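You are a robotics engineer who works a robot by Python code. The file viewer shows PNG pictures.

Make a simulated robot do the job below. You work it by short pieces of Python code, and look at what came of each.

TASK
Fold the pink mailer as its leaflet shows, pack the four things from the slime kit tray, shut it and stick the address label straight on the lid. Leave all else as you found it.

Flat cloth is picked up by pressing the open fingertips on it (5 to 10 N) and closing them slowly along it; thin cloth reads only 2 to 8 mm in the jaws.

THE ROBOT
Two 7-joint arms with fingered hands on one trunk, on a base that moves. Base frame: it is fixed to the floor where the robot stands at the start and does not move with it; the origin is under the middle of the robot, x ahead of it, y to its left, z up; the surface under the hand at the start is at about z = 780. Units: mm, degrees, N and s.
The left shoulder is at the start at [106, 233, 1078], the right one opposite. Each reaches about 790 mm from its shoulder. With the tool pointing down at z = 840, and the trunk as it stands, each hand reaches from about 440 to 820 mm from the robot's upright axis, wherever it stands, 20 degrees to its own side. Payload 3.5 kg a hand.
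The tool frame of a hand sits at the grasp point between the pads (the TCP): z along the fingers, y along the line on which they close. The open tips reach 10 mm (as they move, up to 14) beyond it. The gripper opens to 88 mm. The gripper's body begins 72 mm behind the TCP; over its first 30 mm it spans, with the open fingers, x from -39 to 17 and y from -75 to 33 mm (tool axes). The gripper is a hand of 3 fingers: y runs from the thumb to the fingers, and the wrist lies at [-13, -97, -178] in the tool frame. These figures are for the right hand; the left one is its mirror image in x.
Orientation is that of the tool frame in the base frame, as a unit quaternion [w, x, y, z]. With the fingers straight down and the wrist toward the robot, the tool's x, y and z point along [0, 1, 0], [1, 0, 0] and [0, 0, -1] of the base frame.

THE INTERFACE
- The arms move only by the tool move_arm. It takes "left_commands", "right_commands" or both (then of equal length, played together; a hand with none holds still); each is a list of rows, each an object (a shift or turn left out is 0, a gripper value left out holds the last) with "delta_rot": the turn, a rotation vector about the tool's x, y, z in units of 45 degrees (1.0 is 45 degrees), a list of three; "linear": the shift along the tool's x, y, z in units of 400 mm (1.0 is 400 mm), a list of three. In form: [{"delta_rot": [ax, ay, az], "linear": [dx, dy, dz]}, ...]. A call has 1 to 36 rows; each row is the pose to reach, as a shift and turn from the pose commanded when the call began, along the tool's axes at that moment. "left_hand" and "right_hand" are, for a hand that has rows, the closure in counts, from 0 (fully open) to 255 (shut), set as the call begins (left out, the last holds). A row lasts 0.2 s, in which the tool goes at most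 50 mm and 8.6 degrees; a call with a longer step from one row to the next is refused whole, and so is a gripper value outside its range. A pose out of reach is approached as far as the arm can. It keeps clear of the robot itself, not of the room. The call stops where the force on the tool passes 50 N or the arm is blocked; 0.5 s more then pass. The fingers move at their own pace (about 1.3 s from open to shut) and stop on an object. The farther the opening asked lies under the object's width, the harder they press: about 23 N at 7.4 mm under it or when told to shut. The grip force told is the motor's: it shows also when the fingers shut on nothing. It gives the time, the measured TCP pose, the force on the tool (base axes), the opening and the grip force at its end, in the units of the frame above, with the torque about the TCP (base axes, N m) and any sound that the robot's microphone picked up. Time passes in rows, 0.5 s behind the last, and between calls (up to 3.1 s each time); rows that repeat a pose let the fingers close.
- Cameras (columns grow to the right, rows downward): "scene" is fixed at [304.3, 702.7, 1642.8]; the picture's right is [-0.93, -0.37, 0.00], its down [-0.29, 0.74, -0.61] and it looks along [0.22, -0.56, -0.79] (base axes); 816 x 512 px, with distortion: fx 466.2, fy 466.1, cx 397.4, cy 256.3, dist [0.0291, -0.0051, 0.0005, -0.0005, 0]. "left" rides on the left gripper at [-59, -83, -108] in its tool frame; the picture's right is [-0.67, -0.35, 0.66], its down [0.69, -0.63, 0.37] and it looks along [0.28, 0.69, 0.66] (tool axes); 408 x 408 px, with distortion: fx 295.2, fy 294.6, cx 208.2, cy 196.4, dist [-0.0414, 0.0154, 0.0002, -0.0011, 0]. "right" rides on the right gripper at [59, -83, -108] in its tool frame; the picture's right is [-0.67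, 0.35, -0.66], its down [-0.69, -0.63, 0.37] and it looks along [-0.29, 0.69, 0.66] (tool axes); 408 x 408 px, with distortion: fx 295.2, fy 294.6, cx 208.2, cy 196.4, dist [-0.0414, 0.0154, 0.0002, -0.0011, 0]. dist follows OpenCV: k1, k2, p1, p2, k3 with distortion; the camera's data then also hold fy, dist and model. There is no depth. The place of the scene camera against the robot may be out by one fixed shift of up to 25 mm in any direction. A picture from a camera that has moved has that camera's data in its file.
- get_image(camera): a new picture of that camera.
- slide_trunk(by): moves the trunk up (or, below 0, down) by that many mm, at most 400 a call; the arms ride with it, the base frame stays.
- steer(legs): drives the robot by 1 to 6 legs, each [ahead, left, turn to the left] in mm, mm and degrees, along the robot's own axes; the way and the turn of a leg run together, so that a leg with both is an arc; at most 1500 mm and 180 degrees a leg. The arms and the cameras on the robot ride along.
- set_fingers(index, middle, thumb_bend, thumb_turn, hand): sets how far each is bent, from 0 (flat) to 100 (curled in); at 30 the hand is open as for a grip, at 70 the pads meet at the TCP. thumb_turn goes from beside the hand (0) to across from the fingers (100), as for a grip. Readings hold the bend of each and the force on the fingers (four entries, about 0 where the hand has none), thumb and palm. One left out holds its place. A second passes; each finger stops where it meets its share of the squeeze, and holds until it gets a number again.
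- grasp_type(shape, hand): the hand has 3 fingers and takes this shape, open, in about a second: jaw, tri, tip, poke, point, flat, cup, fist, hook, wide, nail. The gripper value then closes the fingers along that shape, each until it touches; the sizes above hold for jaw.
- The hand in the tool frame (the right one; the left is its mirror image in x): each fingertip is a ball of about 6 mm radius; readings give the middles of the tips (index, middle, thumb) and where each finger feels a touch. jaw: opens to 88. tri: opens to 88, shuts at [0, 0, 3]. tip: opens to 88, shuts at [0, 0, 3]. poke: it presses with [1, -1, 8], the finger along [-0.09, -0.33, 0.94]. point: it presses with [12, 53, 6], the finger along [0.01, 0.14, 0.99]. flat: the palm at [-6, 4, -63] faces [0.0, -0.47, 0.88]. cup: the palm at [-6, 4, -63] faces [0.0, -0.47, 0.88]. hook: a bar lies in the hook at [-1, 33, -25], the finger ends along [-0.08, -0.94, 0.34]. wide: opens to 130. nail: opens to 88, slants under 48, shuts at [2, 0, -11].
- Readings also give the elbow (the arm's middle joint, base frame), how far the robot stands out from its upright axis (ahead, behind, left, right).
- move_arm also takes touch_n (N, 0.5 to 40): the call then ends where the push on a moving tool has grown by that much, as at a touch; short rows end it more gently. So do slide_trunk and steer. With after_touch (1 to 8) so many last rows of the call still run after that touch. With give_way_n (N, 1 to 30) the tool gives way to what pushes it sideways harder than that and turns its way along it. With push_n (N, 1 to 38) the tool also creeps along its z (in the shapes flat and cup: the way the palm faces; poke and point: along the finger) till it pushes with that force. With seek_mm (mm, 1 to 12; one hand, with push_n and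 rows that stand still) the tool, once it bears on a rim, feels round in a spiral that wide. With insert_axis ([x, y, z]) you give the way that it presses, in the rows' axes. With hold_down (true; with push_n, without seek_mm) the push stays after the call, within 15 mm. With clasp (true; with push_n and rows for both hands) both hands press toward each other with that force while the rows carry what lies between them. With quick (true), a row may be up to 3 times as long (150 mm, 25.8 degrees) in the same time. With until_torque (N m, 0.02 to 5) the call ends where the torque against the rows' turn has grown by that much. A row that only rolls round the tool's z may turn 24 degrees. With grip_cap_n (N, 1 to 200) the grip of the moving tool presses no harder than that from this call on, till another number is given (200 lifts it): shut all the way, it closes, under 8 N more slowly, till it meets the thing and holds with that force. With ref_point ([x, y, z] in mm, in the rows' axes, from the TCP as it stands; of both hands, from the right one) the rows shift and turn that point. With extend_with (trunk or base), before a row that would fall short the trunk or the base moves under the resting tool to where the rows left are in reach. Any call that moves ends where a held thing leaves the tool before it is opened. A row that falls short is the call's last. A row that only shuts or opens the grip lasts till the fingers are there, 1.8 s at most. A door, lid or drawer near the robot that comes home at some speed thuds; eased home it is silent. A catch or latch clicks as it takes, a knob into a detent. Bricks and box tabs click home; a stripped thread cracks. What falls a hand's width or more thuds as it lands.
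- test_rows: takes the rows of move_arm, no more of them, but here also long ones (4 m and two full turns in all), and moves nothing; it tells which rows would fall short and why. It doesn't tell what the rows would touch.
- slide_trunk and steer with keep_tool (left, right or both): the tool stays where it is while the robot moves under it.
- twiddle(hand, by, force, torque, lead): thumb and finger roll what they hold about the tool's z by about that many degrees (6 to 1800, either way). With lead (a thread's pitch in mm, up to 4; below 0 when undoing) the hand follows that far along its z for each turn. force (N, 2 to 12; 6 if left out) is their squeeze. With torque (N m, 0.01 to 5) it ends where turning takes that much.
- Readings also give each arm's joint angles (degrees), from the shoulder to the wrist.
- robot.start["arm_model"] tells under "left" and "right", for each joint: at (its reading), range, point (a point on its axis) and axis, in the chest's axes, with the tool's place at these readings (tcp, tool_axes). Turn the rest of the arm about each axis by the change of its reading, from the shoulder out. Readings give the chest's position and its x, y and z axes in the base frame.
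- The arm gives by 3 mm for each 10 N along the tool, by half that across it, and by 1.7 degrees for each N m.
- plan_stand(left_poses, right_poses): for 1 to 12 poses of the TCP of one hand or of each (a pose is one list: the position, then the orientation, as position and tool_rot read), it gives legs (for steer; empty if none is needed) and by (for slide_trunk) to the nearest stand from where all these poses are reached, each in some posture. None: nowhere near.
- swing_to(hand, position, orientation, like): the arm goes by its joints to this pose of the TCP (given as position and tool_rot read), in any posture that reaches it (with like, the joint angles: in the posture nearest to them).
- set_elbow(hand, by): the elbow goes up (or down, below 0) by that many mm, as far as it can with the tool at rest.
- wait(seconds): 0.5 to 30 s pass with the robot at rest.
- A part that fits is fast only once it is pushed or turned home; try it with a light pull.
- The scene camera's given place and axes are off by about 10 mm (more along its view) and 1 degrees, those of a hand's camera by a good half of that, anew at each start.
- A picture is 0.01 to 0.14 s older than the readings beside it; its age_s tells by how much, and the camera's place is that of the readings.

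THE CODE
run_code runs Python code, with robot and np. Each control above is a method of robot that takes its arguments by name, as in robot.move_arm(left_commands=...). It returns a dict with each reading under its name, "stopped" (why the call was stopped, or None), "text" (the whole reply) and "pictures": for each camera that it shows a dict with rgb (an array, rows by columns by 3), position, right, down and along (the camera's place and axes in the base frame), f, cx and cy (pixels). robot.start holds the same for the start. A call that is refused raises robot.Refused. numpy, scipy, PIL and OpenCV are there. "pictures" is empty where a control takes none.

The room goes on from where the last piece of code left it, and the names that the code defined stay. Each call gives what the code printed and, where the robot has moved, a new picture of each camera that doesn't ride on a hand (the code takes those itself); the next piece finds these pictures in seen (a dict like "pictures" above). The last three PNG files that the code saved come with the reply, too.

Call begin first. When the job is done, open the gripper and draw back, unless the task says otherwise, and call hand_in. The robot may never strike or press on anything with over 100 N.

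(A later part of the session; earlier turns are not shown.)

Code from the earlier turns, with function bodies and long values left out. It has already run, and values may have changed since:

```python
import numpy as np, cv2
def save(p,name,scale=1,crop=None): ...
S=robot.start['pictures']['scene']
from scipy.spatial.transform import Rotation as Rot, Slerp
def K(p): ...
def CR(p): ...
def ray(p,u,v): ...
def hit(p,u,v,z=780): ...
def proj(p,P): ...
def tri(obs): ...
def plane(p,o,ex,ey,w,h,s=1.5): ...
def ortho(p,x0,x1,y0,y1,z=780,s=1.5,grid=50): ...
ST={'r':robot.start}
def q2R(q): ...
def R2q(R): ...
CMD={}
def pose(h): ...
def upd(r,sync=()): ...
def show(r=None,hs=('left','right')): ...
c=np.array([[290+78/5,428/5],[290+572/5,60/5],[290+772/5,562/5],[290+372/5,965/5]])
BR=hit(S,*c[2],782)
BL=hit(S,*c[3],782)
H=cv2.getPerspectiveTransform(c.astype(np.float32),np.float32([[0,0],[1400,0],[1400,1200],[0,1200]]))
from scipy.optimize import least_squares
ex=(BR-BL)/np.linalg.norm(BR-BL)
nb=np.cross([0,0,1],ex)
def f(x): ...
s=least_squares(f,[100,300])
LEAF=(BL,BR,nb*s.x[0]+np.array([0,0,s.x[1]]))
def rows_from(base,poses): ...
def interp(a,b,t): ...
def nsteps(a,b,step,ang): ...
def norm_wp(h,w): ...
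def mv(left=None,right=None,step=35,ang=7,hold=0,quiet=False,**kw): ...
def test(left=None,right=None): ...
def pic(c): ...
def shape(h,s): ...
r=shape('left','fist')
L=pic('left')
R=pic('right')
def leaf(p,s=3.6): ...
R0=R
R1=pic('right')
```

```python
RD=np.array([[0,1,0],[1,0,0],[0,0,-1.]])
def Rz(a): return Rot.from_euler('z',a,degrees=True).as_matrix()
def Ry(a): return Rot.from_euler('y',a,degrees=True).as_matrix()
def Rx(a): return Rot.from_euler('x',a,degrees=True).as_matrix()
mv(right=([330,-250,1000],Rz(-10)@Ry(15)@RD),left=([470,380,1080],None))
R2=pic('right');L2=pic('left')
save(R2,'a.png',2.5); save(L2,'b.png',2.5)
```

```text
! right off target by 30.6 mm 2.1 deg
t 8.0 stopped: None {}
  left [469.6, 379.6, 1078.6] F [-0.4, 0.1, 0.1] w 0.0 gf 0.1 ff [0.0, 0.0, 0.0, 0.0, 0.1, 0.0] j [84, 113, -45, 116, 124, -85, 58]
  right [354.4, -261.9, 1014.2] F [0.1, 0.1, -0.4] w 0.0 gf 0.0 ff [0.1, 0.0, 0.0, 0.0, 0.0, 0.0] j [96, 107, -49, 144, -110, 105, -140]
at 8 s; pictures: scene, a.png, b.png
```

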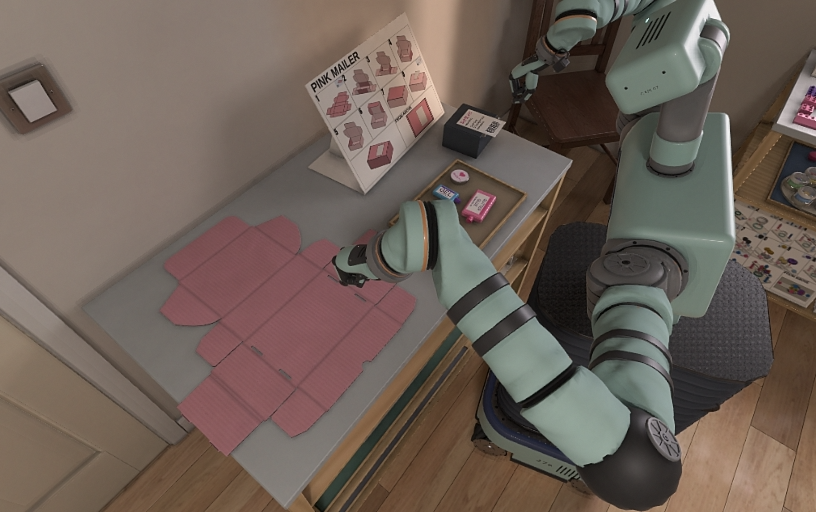

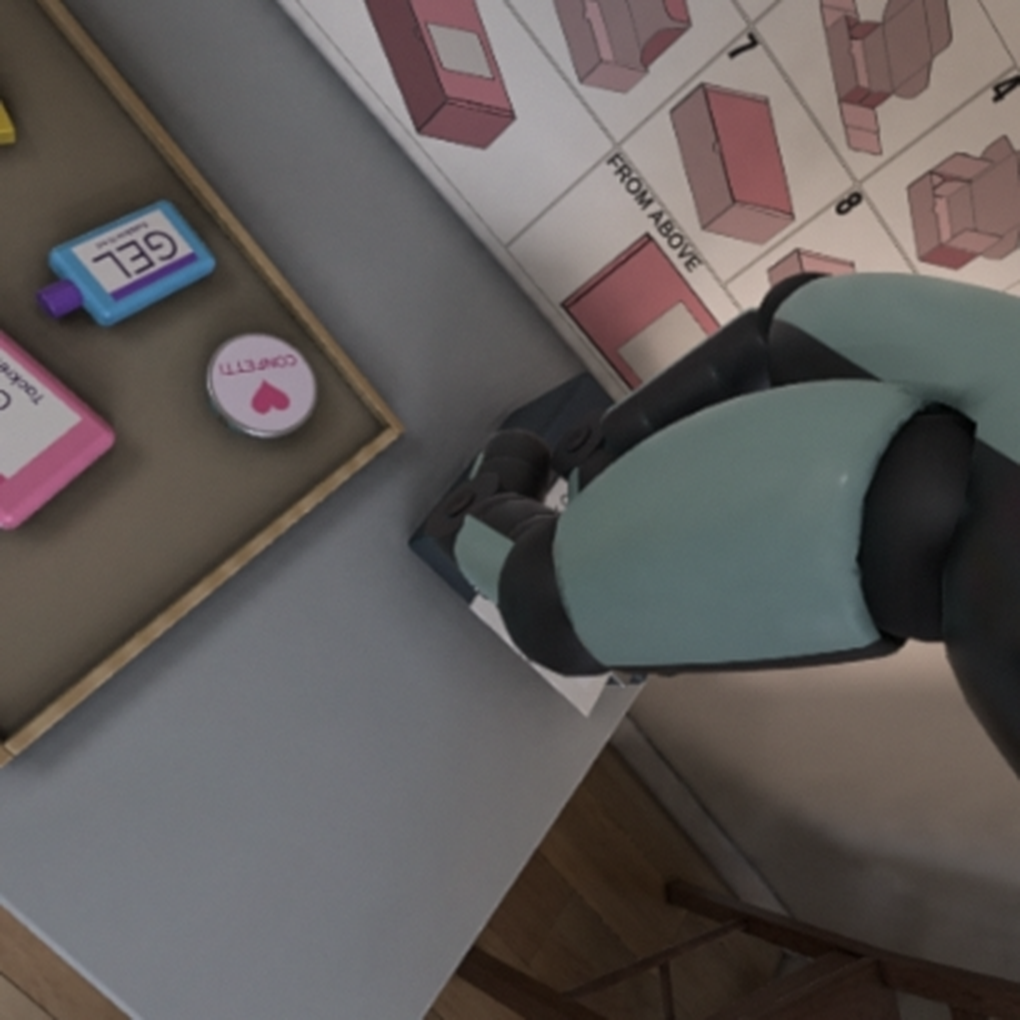

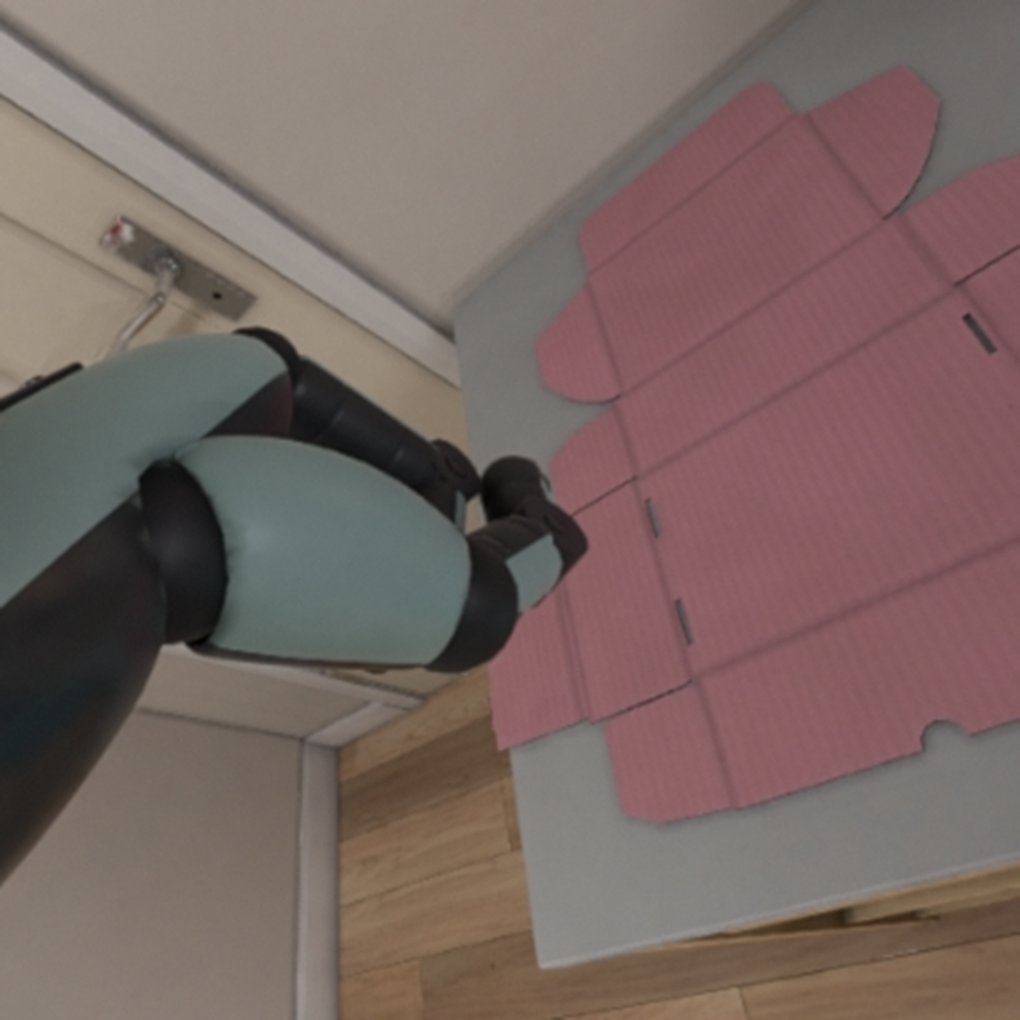

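```python
import time
CMD['right']=pose('right')
S2=seen['scene']
save(ortho(S,-500,700,-300,900,z=100,s=1.0,grid=100),'a.png')
save(S2,'b.png',6,(400,80,590,260))
save(ortho(L2,450,1100,0,700,z=782,s=2,grid=50),'c.png')
```

```text
at 8 s; pictures: a.png, b.png, c.png
```

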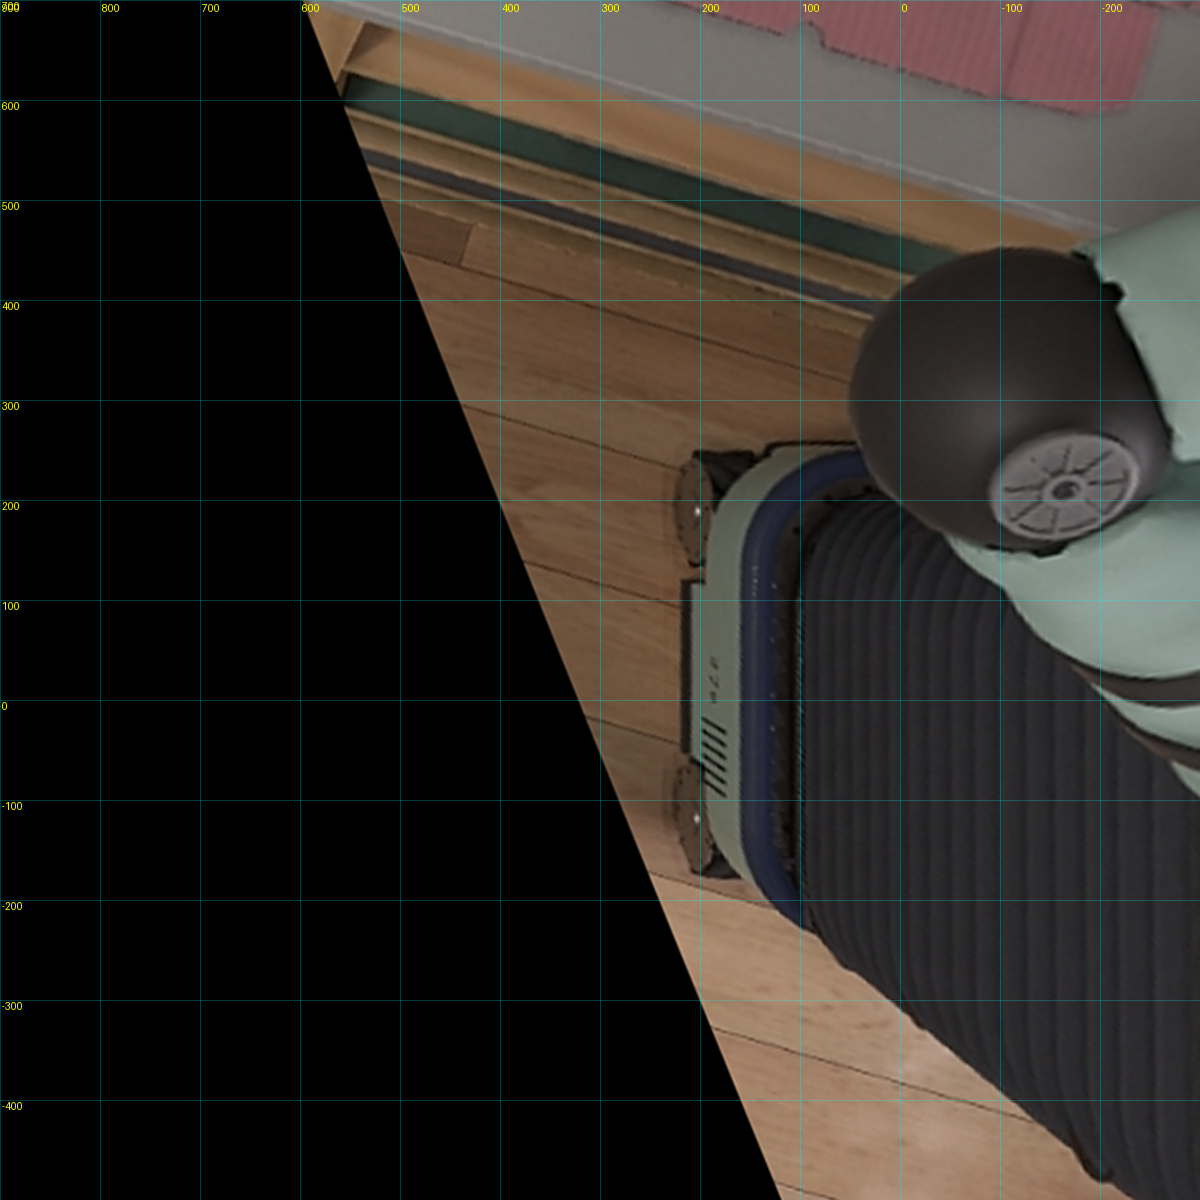

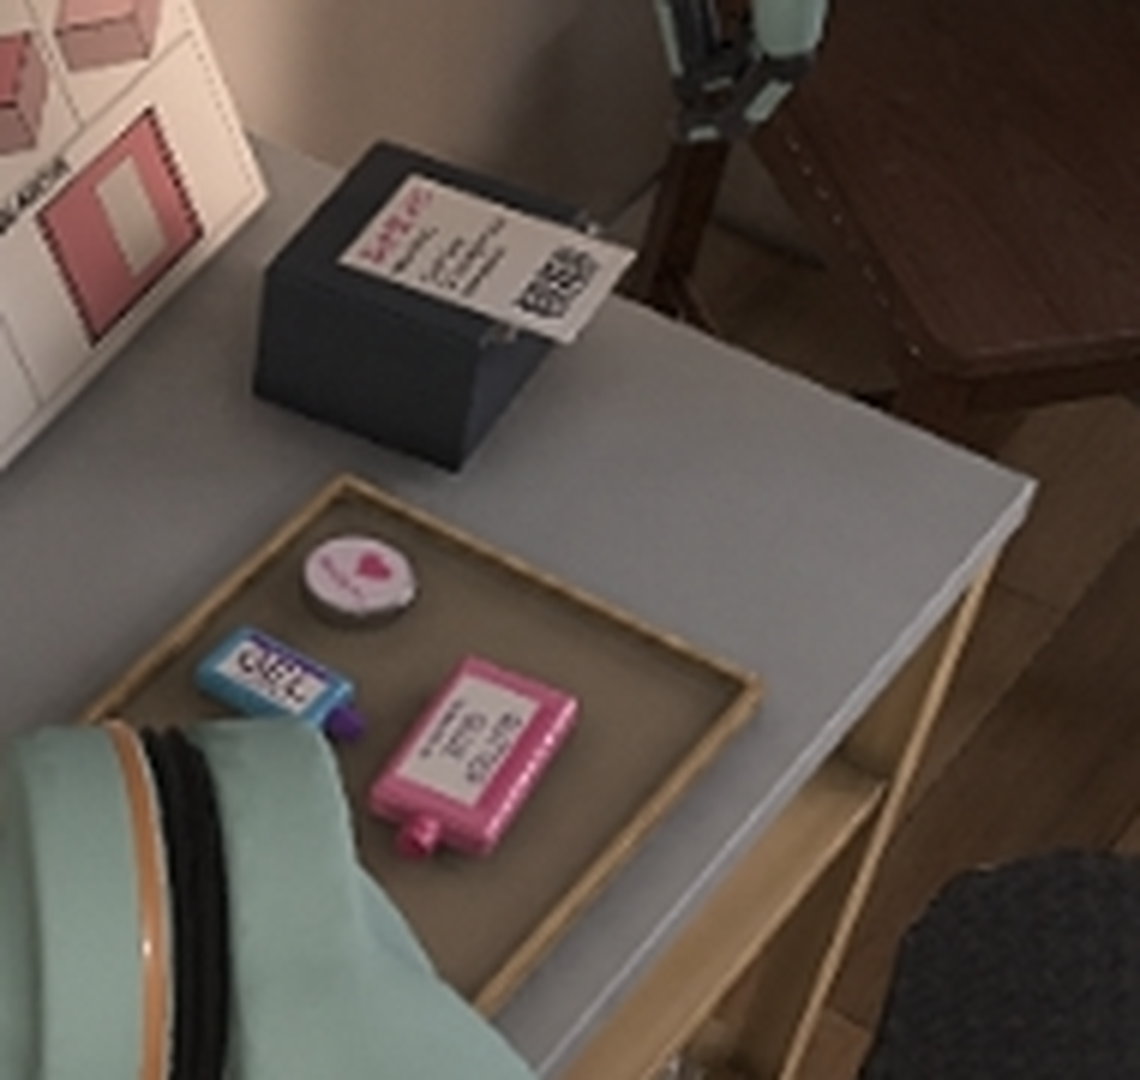

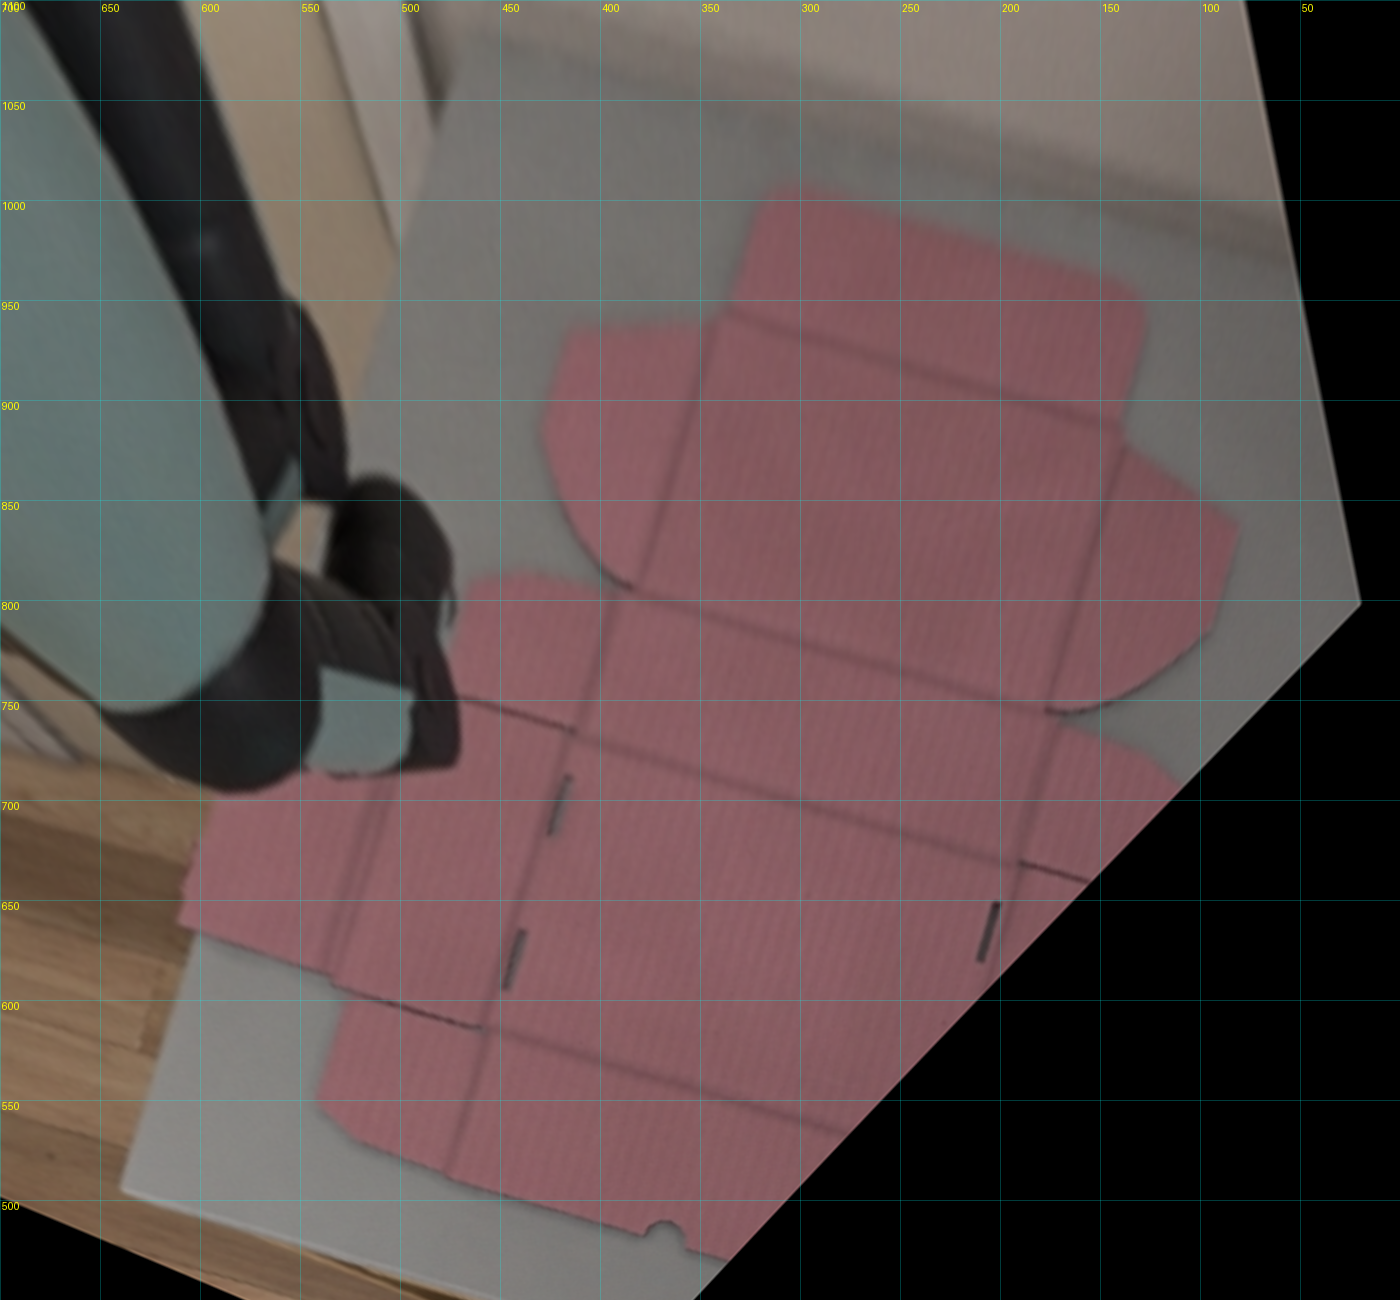

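```python
TO=np.array([506,640,780.]); TA=-16.0; TR=Rz(TA)
def b2t(p): return TR.T@(np.array(p,float)-TO)
def t2b(p): return TR@np.array(p,float)+TO
def pose(h): r=ST['r']; return b2t(r[h+'_position']),TR.T@q2R(r[h+'_tool_rot'])
def force(h): return TR.T@np.array(ST['r'][h+'_contact_force'])
def tips(h):
    p,R=pose(h); return p+np.array(ST['r'][h+'_fingertips'])@R.T
def cvt(p):
    q=dict(p); q['position']=b2t(p['position'])
    for k in ('right','down','along'): q[k]=TR.T@np.array(p[k])
    return q
def pic(c):
    q=cvt(robot.get_image(camera=c)['pictures'][c]); q['cam']=c
    if c!='scene': q['pose']=pose(c); q['tips']=tips(c)
    return q
def stand():
    x,y,a=ST['r']['robot x, y, heading']; p=b2t([x,y,780]); return np.array([p[0],p[1],a-TA])
def show(r=None,hs=('left','right')):
    r=r or ST['r']
    extra=[l for l in r['text'].split('\n') if not l.startswith(('left_','right_','time','trunk travel','robot x','stands out','chest'))]
    print('t',r.get('time'),'stopped:',r.get('stopped'),extra)
    for h in hs:
        print(' ',h,pose(h)[0],'F',force(h),'w',r[h+'_gripper_width'],'ff',r[h+'_finger forces'],'j',np.round(r[h+'_joint angles']).astype(int).tolist())
def sync():
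    for h in ('left','right'): CMD[h]=pose(h)
sync()
_hit=hit
def hit(p,u,v,z=0): return _hit(p,u,v,z)
_ortho=ortho
def ortho(p,x0,x1,y0,y1,z=0,s=1.5,grid=50): return _ortho(p,x0,x1,y0,y1,z,s,grid)
print(stand()); show()
L2t=cvt(L2)
print('floor corner',hit(L2t,340/2.5,745/2.5,-780),hit(L2t,338/2.5,1000/2.5,-780), hit(L2t,428/2.5,703/2.5,-780))
St=cvt(S2)
for uv in [(735,195),(816,305),(780,130),(610,140),(520,110),(600,200)]: print(uv,hit(St,*uv,-780),hit(St,*uv,-300),hit(St,*uv,0))
```

```text
[-309.4 -754.4   16. ]
t 8.0 stopped: None ['right hand out of reach, approached as far as the arm can: row 7 (row 7: joint 4 at its end (1 is at the shoulder); short by 32.0 mm and 2.0 degrees)', "left joints allow a turn about the tool's z of: [60.0, -60.0]", "right joints allow a turn about the tool's z of: [310.0, -30.0]"]
  left [  36.8 -260.3  298.6] F [-0.4 -0.   0.1] w 0.0 ff [0.0, 0.0, 0.0, 0.0, 0.1, 0.0] j [84, 113, -45, 116, 124, -85, 58]
  right [ 102.9 -908.7  234.2] F [ 0.1  0.1 -0.4] w 0.0 ff [0.1, 0.0, 0.0, 0.0, 0.0, 0.0] j [96, 107, -49, 144, -110, 105, -140]
floor corner [ 629.2 1207.4 -780. ] [  73.6 1226.6 -780. ] [ 622.6  874.1 -780. ]
(735, 195) [ -520.8 -2287.9  -780. ] [ -430.3 -1618.   -300. ] [ -373.8 -1199.4     0. ]
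(816, 305) [ -938.6 -1824.2  -780. ] [ -726.1 -1289.9  -300. ] [-593.2 -955.9   -0. ]
(780, 130) [ -579.4 -2957.5  -780. ] [ -471.8 -2092.   -300. ] [ -404.5 -1551.1     0. ]
(610, 140) [  120.2 -2325.6  -780. ] [   23.4 -1644.7  -300. ] [  -37.2 -1219.2     0. ]
(520, 110) [  638.5 -2271.6  -780. ] [  390.2 -1606.5  -300. ] [  235.1 -1190.8     0. ]
(600, 200) [  -18.8 -1863.4  -780. ] [  -75.  -1317.5  -300. ] [-110.1 -976.4    0. ]
at 8 s; pictures: none, as the robot has not moved
```

```python
def mv(left=None,right=None,step=35,ang=7,hold=0,quiet=False,**kw):
    W={h:norm_wp(h,w) for h,w in (('left',left),('right',right)) if w is not None}
    n=max(len(w) for w in W.values())
    for h in W: W[h]=W[h]+[W[h][-1]]*(n-len(W[h]))
    P={h:[] for h in W}; prev={h:CMD[h] for h in W}
    for i in range(n):
        k=max(nsteps(prev[h],W[h][i],step,ang) for h in W)
        for h in W:
            P[h]+=[interp(prev[h],W[h][i],(j+1)/k) for j in range(k)]; prev[h]=W[h][i]
    for h in W: P[h]+=[P[h][-1]]*hold
    N=len(next(iter(P.values()))); i=0
    while i<N:
        j=min(N,i+36)
        a={h+'_commands':rows_from(CMD[h],P[h][i:j]) for h in W}
        r=robot.move_arm(**a,**kw); upd(r)
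        short='out of reach' in r['text']
        for h in W:
            if r['stopped'] or any(k in kw for k in ('push_n','give_way_n')) or (h+' hand out of reach') in r['text']: CMD[h]=pose(h)
            else: CMD[h]=P[h][j-1]
        if r['stopped'] or short: break
        i=j
    bad=False
    for h in W:
        e=np.linalg.norm(pose(h)[0]-P[h][-1][0]); ea=np.degrees(Rot.from_matrix(pose(h)[1].T@P[h][-1][1]).magnitude())
        if (e>4 or ea>3) and not any(k in kw for k in ('push_n','touch_n')): print('  !',h,'off target by',round(e,1),'mm',round(ea,1),'deg'); bad=True
    r['bad']=bad or short or bool(r['stopped'])
    if not quiet or r['bad']: show(r,tuple(W))
    return r
def drive(x,y,a,**kw):
    s=stand(); d=Rz(-s[2])@np.array([x-s[0],y-s[1],0])
    da=(a-s[2]+180)%360-180
    legs=[]
    if np.linalg.norm(d)>3: legs.append([float(d[0]),float(d[1]),0])
    if abs(da)>0.5: legs.append([0,0,float(da)])
    r=robot.steer(legs=legs,**kw); upd(r); sync(); print('stand',stand(),r['stopped']); return r
mv(right=(b2t([450,-200,1080]),Rz(16)@RD),left=(b2t([450,220,1080]),Rz(16)@RD))
drive(-420,-250,0); show()
```

```text
t 10.3 stopped: None ["left joints allow a turn about the tool's z of: [90.0, -80.0]", "right joints allow a turn about the tool's z of: [320.0, -30.0]"]
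  left [  61.3 -417.6  299.9] F [0.7 0.2 0.6] w 0.0 ff [0.0, 0.0, 0.1, 0.0, 0.0, 0.1] j [100, 88, -46, 129, 126, -113, 104]
  right [ 180.  -823.7  299.6] F [0.6 0.8 0.1] w 0.0 ff [0.1, 0.1, 0.1, 0.0, 0.0, 0.0] j [103, 84, -48, 129, -131, 115, -148]
stand [-420.5 -244.2   -0.4] None
t 14.4 stopped: None []
  left [ 31.6 -24.7 300.6] F [-0.5 -0.3 -0.2] w 0.0 ff [0.0, 0.0, 0.1, 0.0, 0.0, 0.1] j [100, 88, -46, 129, 126, -113, 104]
  right [  30.  -446.2  300. ] F [-0.   0.5  0.3] w 0.0 ff [0.0, 0.0, 0.0, 0.0, 0.1, 0.0] j [104, 84, -49, 129, -131, 115, -148]
at 14 s; pictures: scene
```

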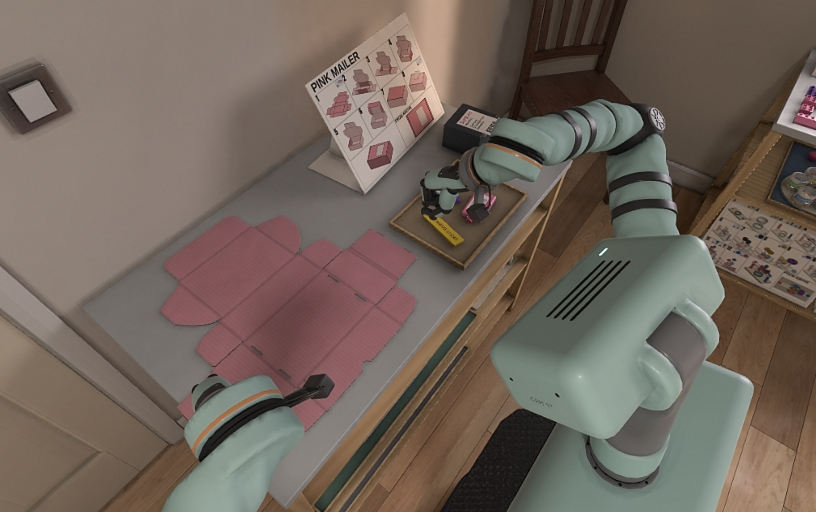

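```python
VW=[]
def grab():
    l,r=pic('left'),pic('right'); VW.extend([l,r]); return l,r
grab()
mv(left=([80,-140,220],Rz(-15)@RD),right=([80,-390,220],Rz(15)@RD),quiet=True); grab()
mv(left=([170,-60,160],Rz(-55)@RD),right=([170,-470,160],Rz(55)@RD),quiet=True); grab()
mv(left=([120,-150,250],Rz(-10)@Ry(20)@RD),right=([120,-380,250],Rz(10)@Ry(20)@RD),quiet=True); grab()
show()
save(np.vstack([np.hstack([VW[i]['rgb'] for i in range(0,8,2)]),np.hstack([VW[i]['rgb'] for i in range(1,8,2)])]),'a.png')
```

```text
! left off target by 45.8 mm 13.4 deg
  ! right off target by 63.1 mm 19.1 deg
t 18.1 stopped: None ['right hand out of reach, approached as far as the arm can: row 4 (row 4: joint 7 at its end (1 is at the shoulder); short by 19.0 mm and 6.0 degrees)', "left joints allow a turn about the tool's z of: [80.0, -140.0]", "right joints allow a turn about the tool's z of: [360.0, 0.0]"]
  left [137.6 -85.6 179.9] F [-0.4 -0.5  0.6] w 0.0 ff [0.1, 0.0, 0.1, 0.0, 0.1, 0.0] j [72, 62, -36, 108, 104, -90, 42]
  right [ 128.3 -432.   188.3] F [ 0.2 -0.3  0.2] w 0.0 ff [0.0, 0.0, 0.0, 0.1, 0.0, 0.0] j [113, 81, -92, 112, -101, 54, -172]
  ! left off target by 44.4 mm 13.2 deg
t 20.9 stopped: None ["left joints allow a turn about the tool's z of: [100.0, -50.0]", "right joints allow a turn about the tool's z of: [110.0, -10.0]"]
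  left [ 109.8 -187.5  271.6] F [-0.2 -0.3  0.7] w 0.0 ff [0.0, 0.1, 0.0, 0.1, 0.0, 0.0] j [115, 49, -68, 90, 132, -119, 112]
  right [ 119.1 -381.3  250.3] F [ 1.1 -0.4  0.1] w 0.0 ff [0.0, 0.0, 0.0, 0.0, 0.0, 0.0] j [129, 62, -96, 96, -100, 89, -159]
t 20.9 stopped: None ["left joints allow a turn about the tool's z of: [100.0, -50.0]", "right joints allow a turn about the tool's z of: [110.0, -10.0]"]
  left [ 109.8 -187.5  271.6] F [-0.2 -0.3  0.7] w 0.0 ff [0.0, 0.1, 0.0, 0.1, 0.0, 0.0] j [115, 49, -68, 90, 132, -119, 112]
  right [ 119.1 -381.3  250.3] F [ 1.1 -0.4  0.1] w 0.0 ff [0.0, 0.0, 0.0, 0.0, 0.0, 0.0] j [129, 62, -96, 96, -100, 89, -159]
at 21 s; pictures: scene, a.png
```

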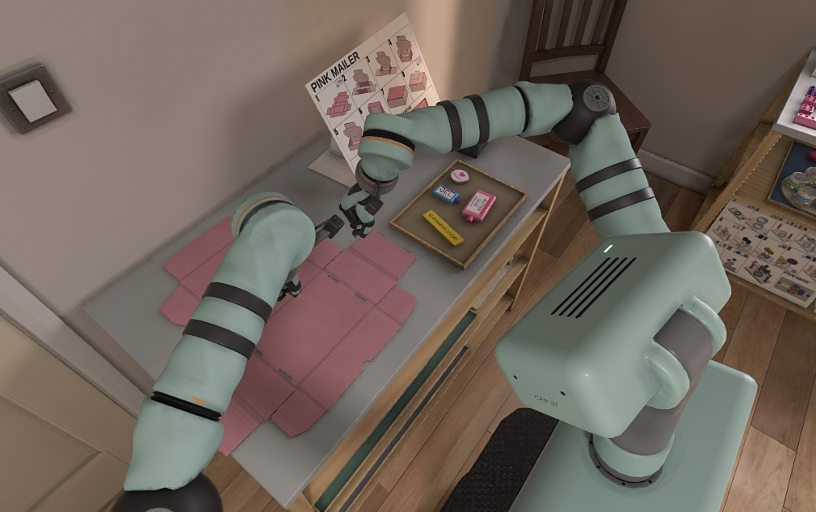

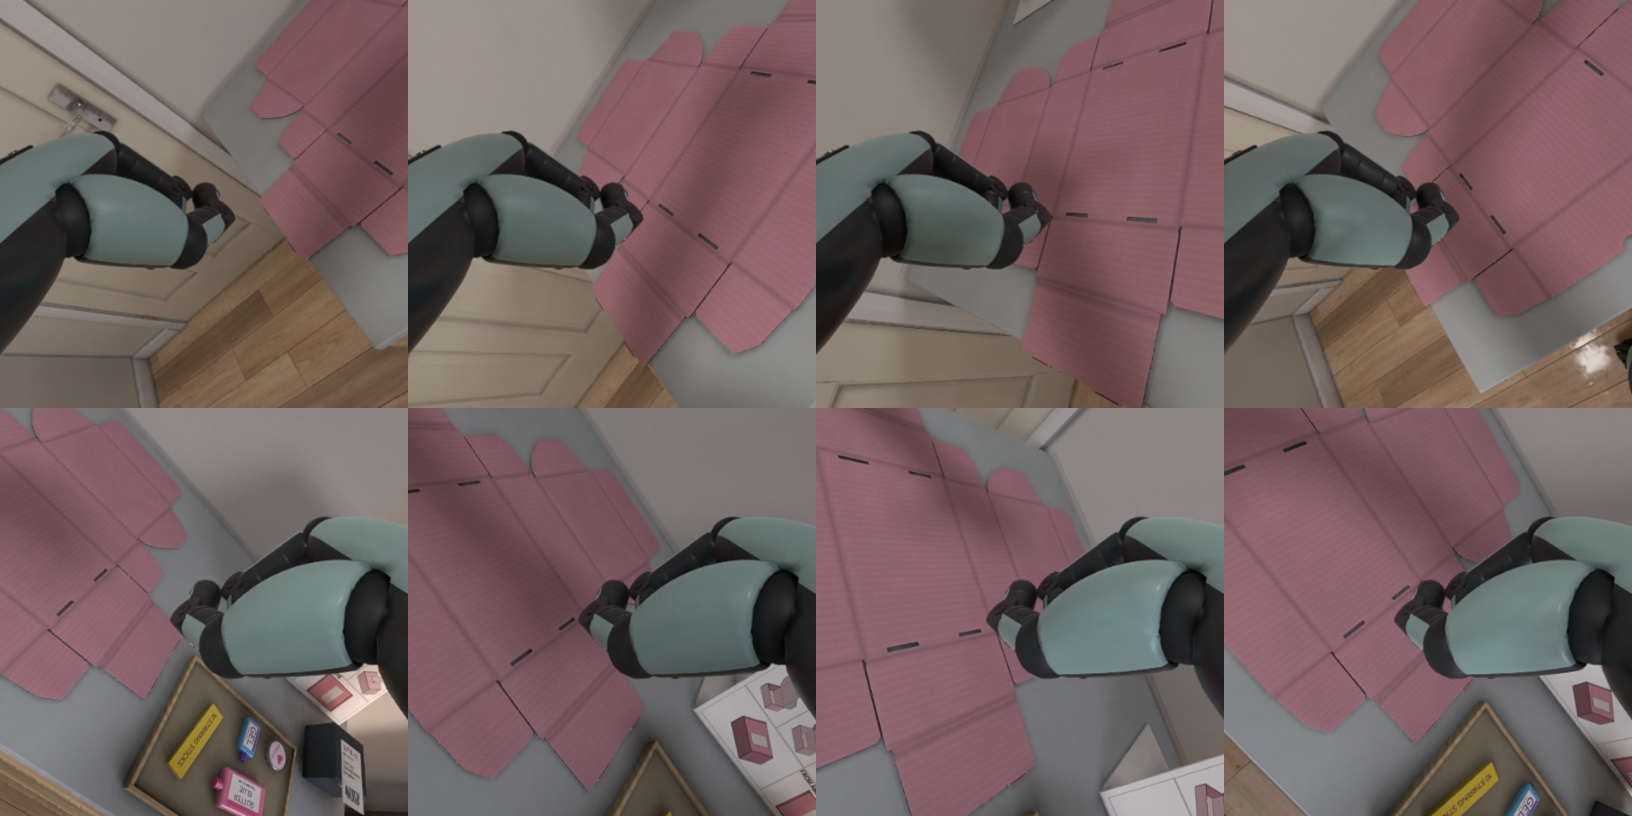

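```python
import inspect
def mv(left=None,right=None,step=35,ang=7,hold=0,quiet=False,**kw):
    W={h:norm_wp(h,w) for h,w in (('left',left),('right',right)) if w is not None}
    n=max(len(w) for w in W.values())
    for h in W: W[h]=W[h]+[W[h][-1]]*(n-len(W[h]))
    P={h:[] for h in W}; prev={h:CMD[h] for h in W}
    for i in range(n):
        k=max(nsteps(prev[h],W[h][i],step,ang) for h in W)
        for h in W:
            P[h]+=[interp(prev[h],W[h][i],(j+1)/k) for j in range(k)]; prev[h]=W[h][i]
    for h in W: P[h]+=[P[h][-1]]*hold
    N=len(next(iter(P.values()))); i=0
    while i<N:
        j=min(N,i+36)
        a={h+'_commands':rows_from(CMD[h],P[h][i:j]) for h in W}
        r=robot.move_arm(**a,**kw); upd(r)
        short='out of reach' in r['text']
        for h in W:
            if r['stopped'] or short or any(k in kw for k in ('push_n','give_way_n')): CMD[h]=pose(h)
            else: CMD[h]=P[h][j-1]
        if r['stopped'] or short: break
        i=j
    bad=False
    for h in W:
        e=np.linalg.norm(pose(h)[0]-P[h][-1][0]); ea=np.degrees(Rot.from_matrix(pose(h)[1].T@P[h][-1][1]).magnitude())
        if (e>4 or ea>3) and not any(k in kw for k in ('push_n','touch_n')): print('  !',h,'off target by',round(e,1),'mm',round(ea,1),'deg'); bad=True
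    r['bad']=bad or short or bool(r['stopped'])
    if not quiet or r['bad']: show(r,tuple(W))
    return r
sync()
ims=[ortho(v,0,420,-580,40,z=2,s=0.65,grid=100) for v in VW]+[ortho(cvt(S),0,420,-580,40,z=2,s=0.65,grid=100)]
save(np.vstack([np.hstack(ims[i:i+3]) for i in (0,3,6)]),'a.png',1.4)
save(ortho(VW[2],30,420,-450,40,z=2,s=3),'b.png')
```

```text
at 21 s; pictures: a.png, b.png
```

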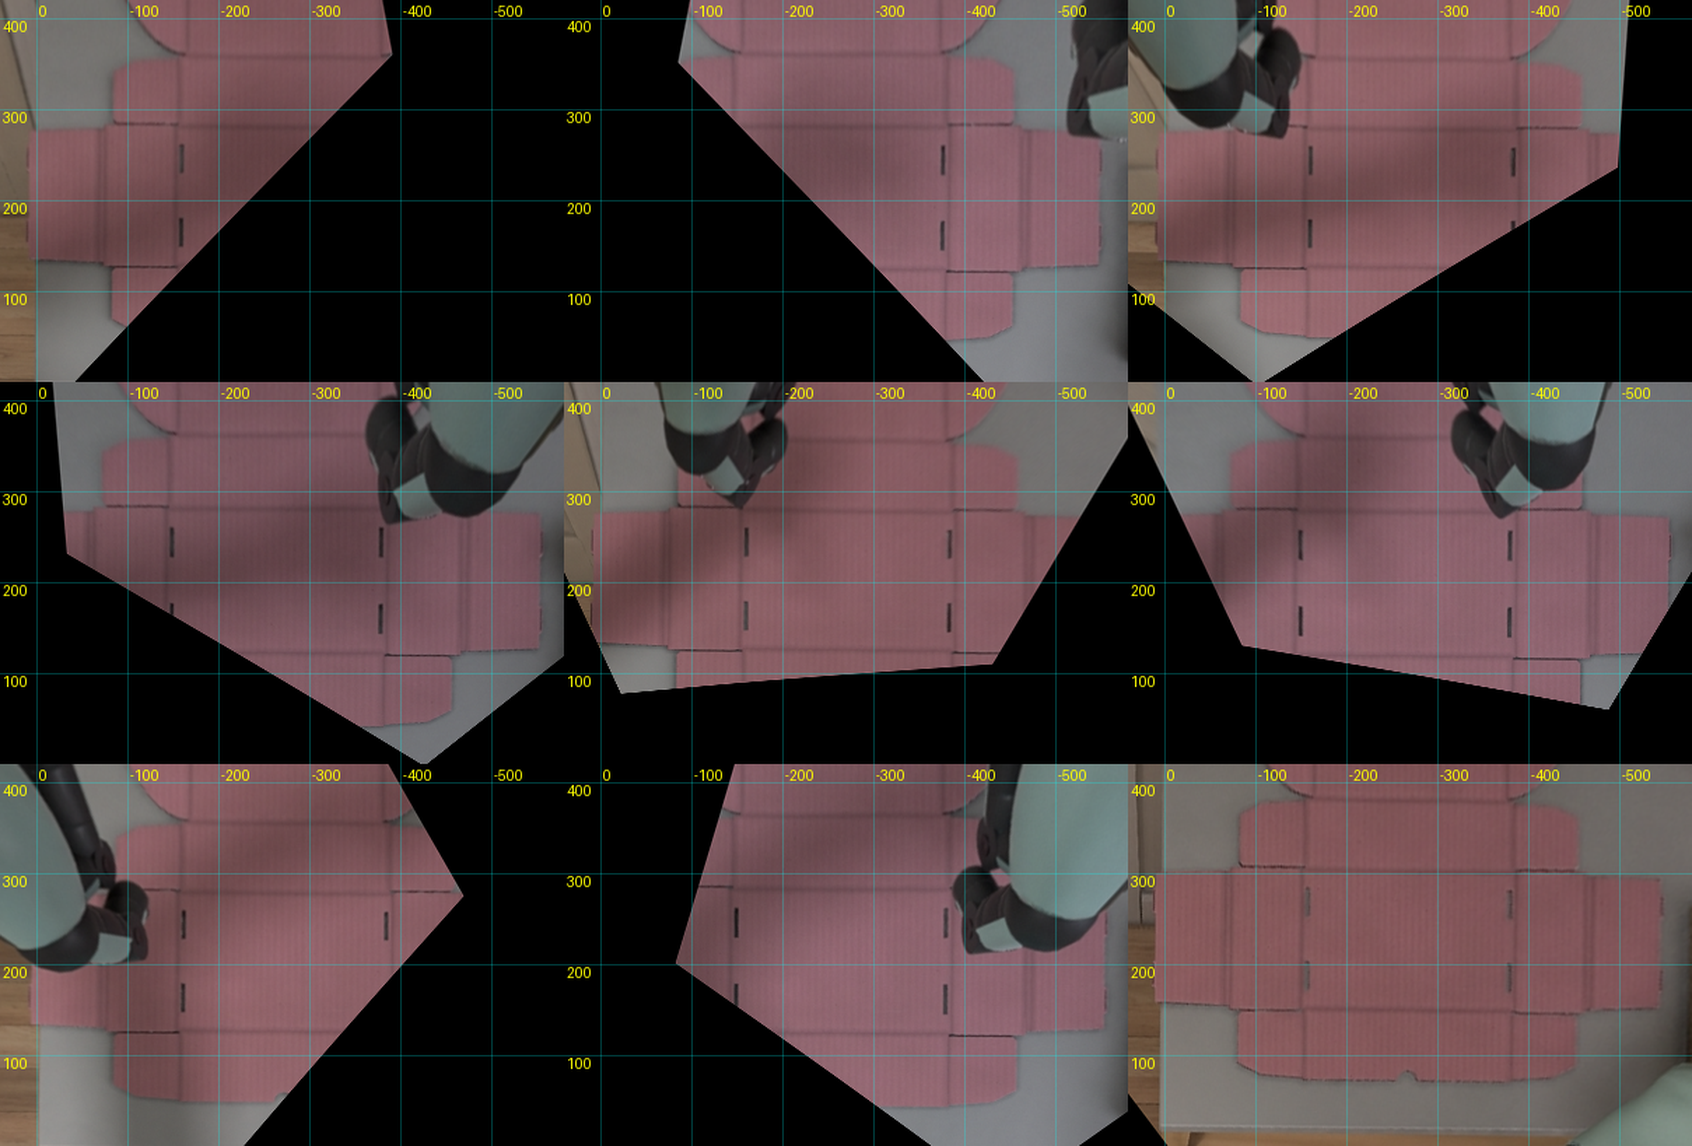

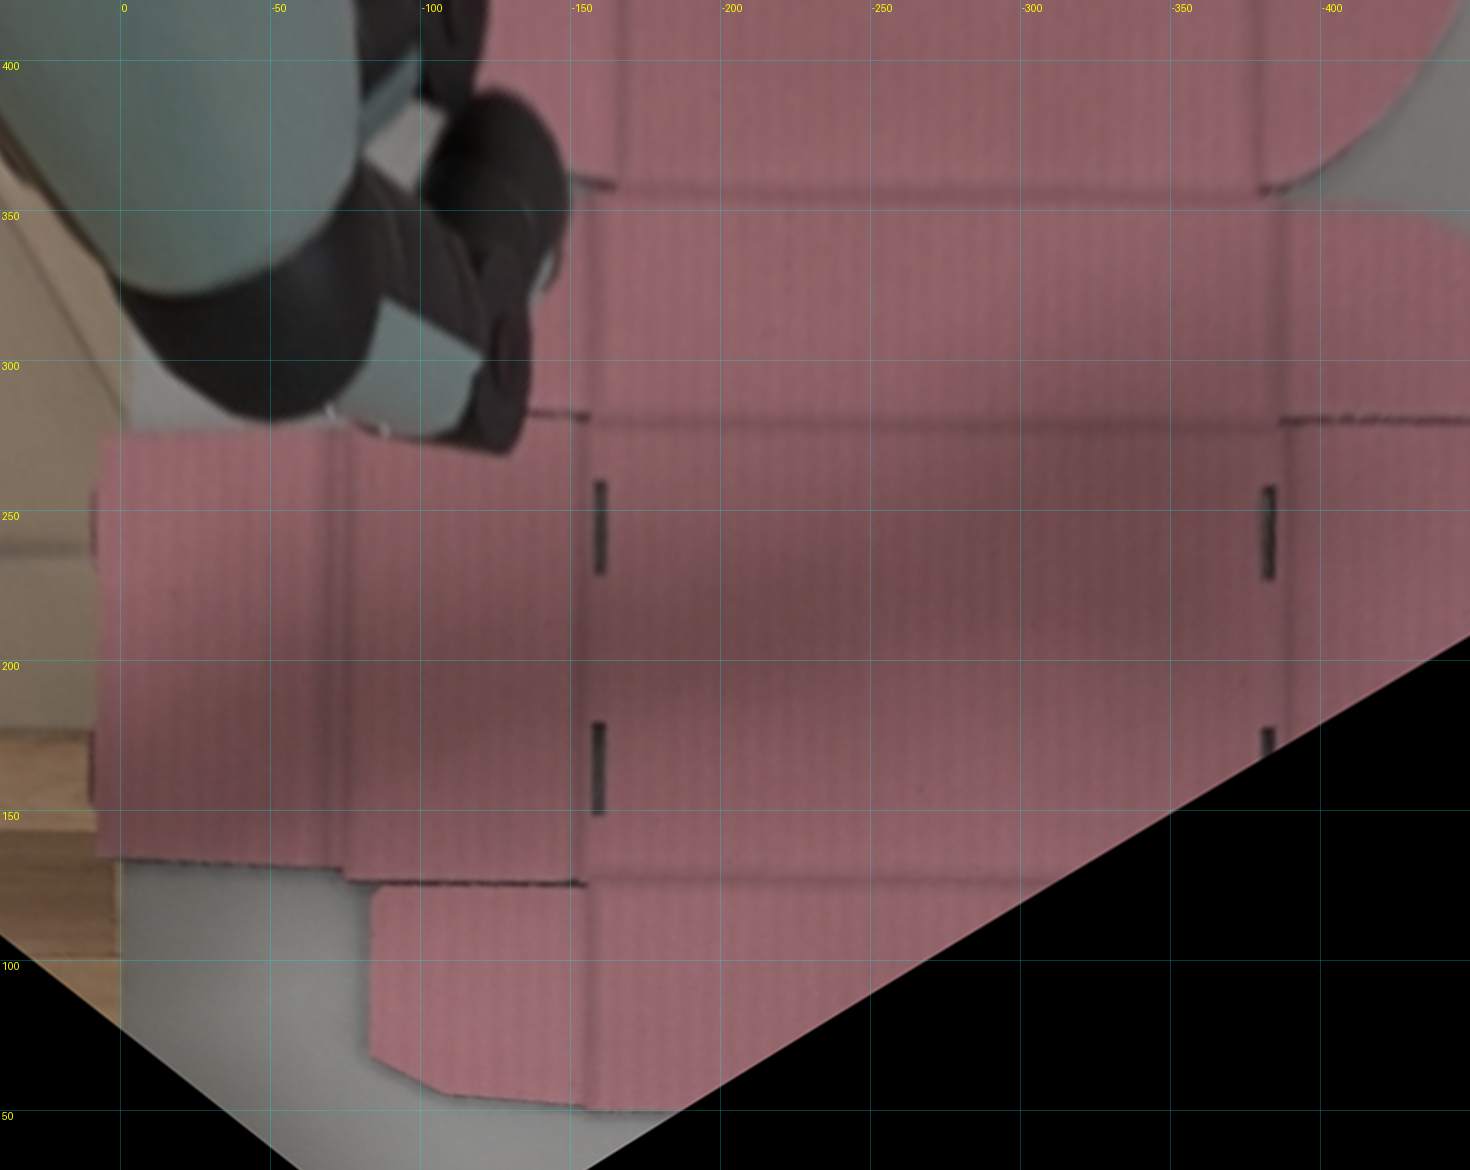

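```python
mv(left=([100,-80,200],RD),right=([100,-420,200],RD),quiet=True)
shape('left','poke');shape('right','poke')
mv(left=([200,-170,25],RD),right=([200,-370,25],RD))
for h in ('left','right'):
    p=CMD[h][0]
    r=mv(**{h:(p-[0,0,30],None)},step=2,touch_n=2)
    print(tips(h), r[h+'_fingertips'], r[h+'_bend'])
l,r=grab()
save(np.hstack([l['rgb'],r['rgb']]),'a.png',2)
```

```text
t 28.1 stopped: None ["left joints allow a turn about the tool's z of: [110.0, -70.0]", "right joints allow a turn about the tool's z of: [110.0, -30.0]"]
  left [ 201.  -169.6   22.7] F [ 0.5 -0.1  0.8] w 0.0 ff [0.0, 0.0, 0.0, 0.0, 0.0, 0.0] j [79, 40, -67, 90, 66, -88, 97]
  right [ 199.9 -369.2   25.3] F [-0.4  0.1  0.2] w 0.0 ff [0.0, 0.1, 0.0, 0.0, 0.0, 0.0] j [102, 50, -102, 94, -142, 61, -110]
t 29.9 stopped: stopped in row 7 (left hand): the force on the tool changed by as much as was asked; the commanded pose now lies on the row's line, as far along as the tool got ["left joints allow a turn about the tool's z of: [110.0, -70.0]", "stopped in row 7 (left hand): the force on the tool changed by as much as was asked; the commanded pose now lies on the row's line, as far along as the tool got"]
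  left [ 200.5 -170.4   14.7] F [0.1 0.2 0.3] w 0.0 ff [0.1, 0.0, 0.1, 0.0, 0.1, 0.0] j [78, 39, -67, 90, 64, -87, 96]
[[ 209.1 -171.     9.3]
 [ 197.6 -163.4   54.6]
 [ 234.5 -198.8   40.5]] [[-0.6, 8.6, 5.4], [7.0, -3.0, -39.9], [-28.3, 34.0, -25.8]] [63.0, 93.0, 0.0, 8.0]
t 32.2 stopped: stopped in row 9 (right hand): the force on the tool changed by as much as was asked; the commanded pose now lies on the row's line, as far along as the tool got ["right joints allow a turn about the tool's z of: [100.0, -30.0]", "stopped in row 9 (right hand): the force on the tool changed by as much as was asked; the commanded pose now lies on the row's line, as far along as the tool got"]
  right [ 200.1 -367.8   11.9] F [-0.5 -1.   0.5] w 0.0 ff [0.1, 0.1, 0.0, 0.0, 0.0, 0.0] j [100, 49, -102, 93, -144, 61, -109]
[[ 201.7 -366.4    9.2]
 [ 196.9 -375.7   52.3]
 [ 197.8 -362.1   46.7]] [[1.4, 1.6, 2.7], [-7.8, -3.6, -40.4], [5.8, -2.7, -34.8]] [71.0, 93.0, 100.0, 100.0]
at 32 s; pictures: scene, a.png
```

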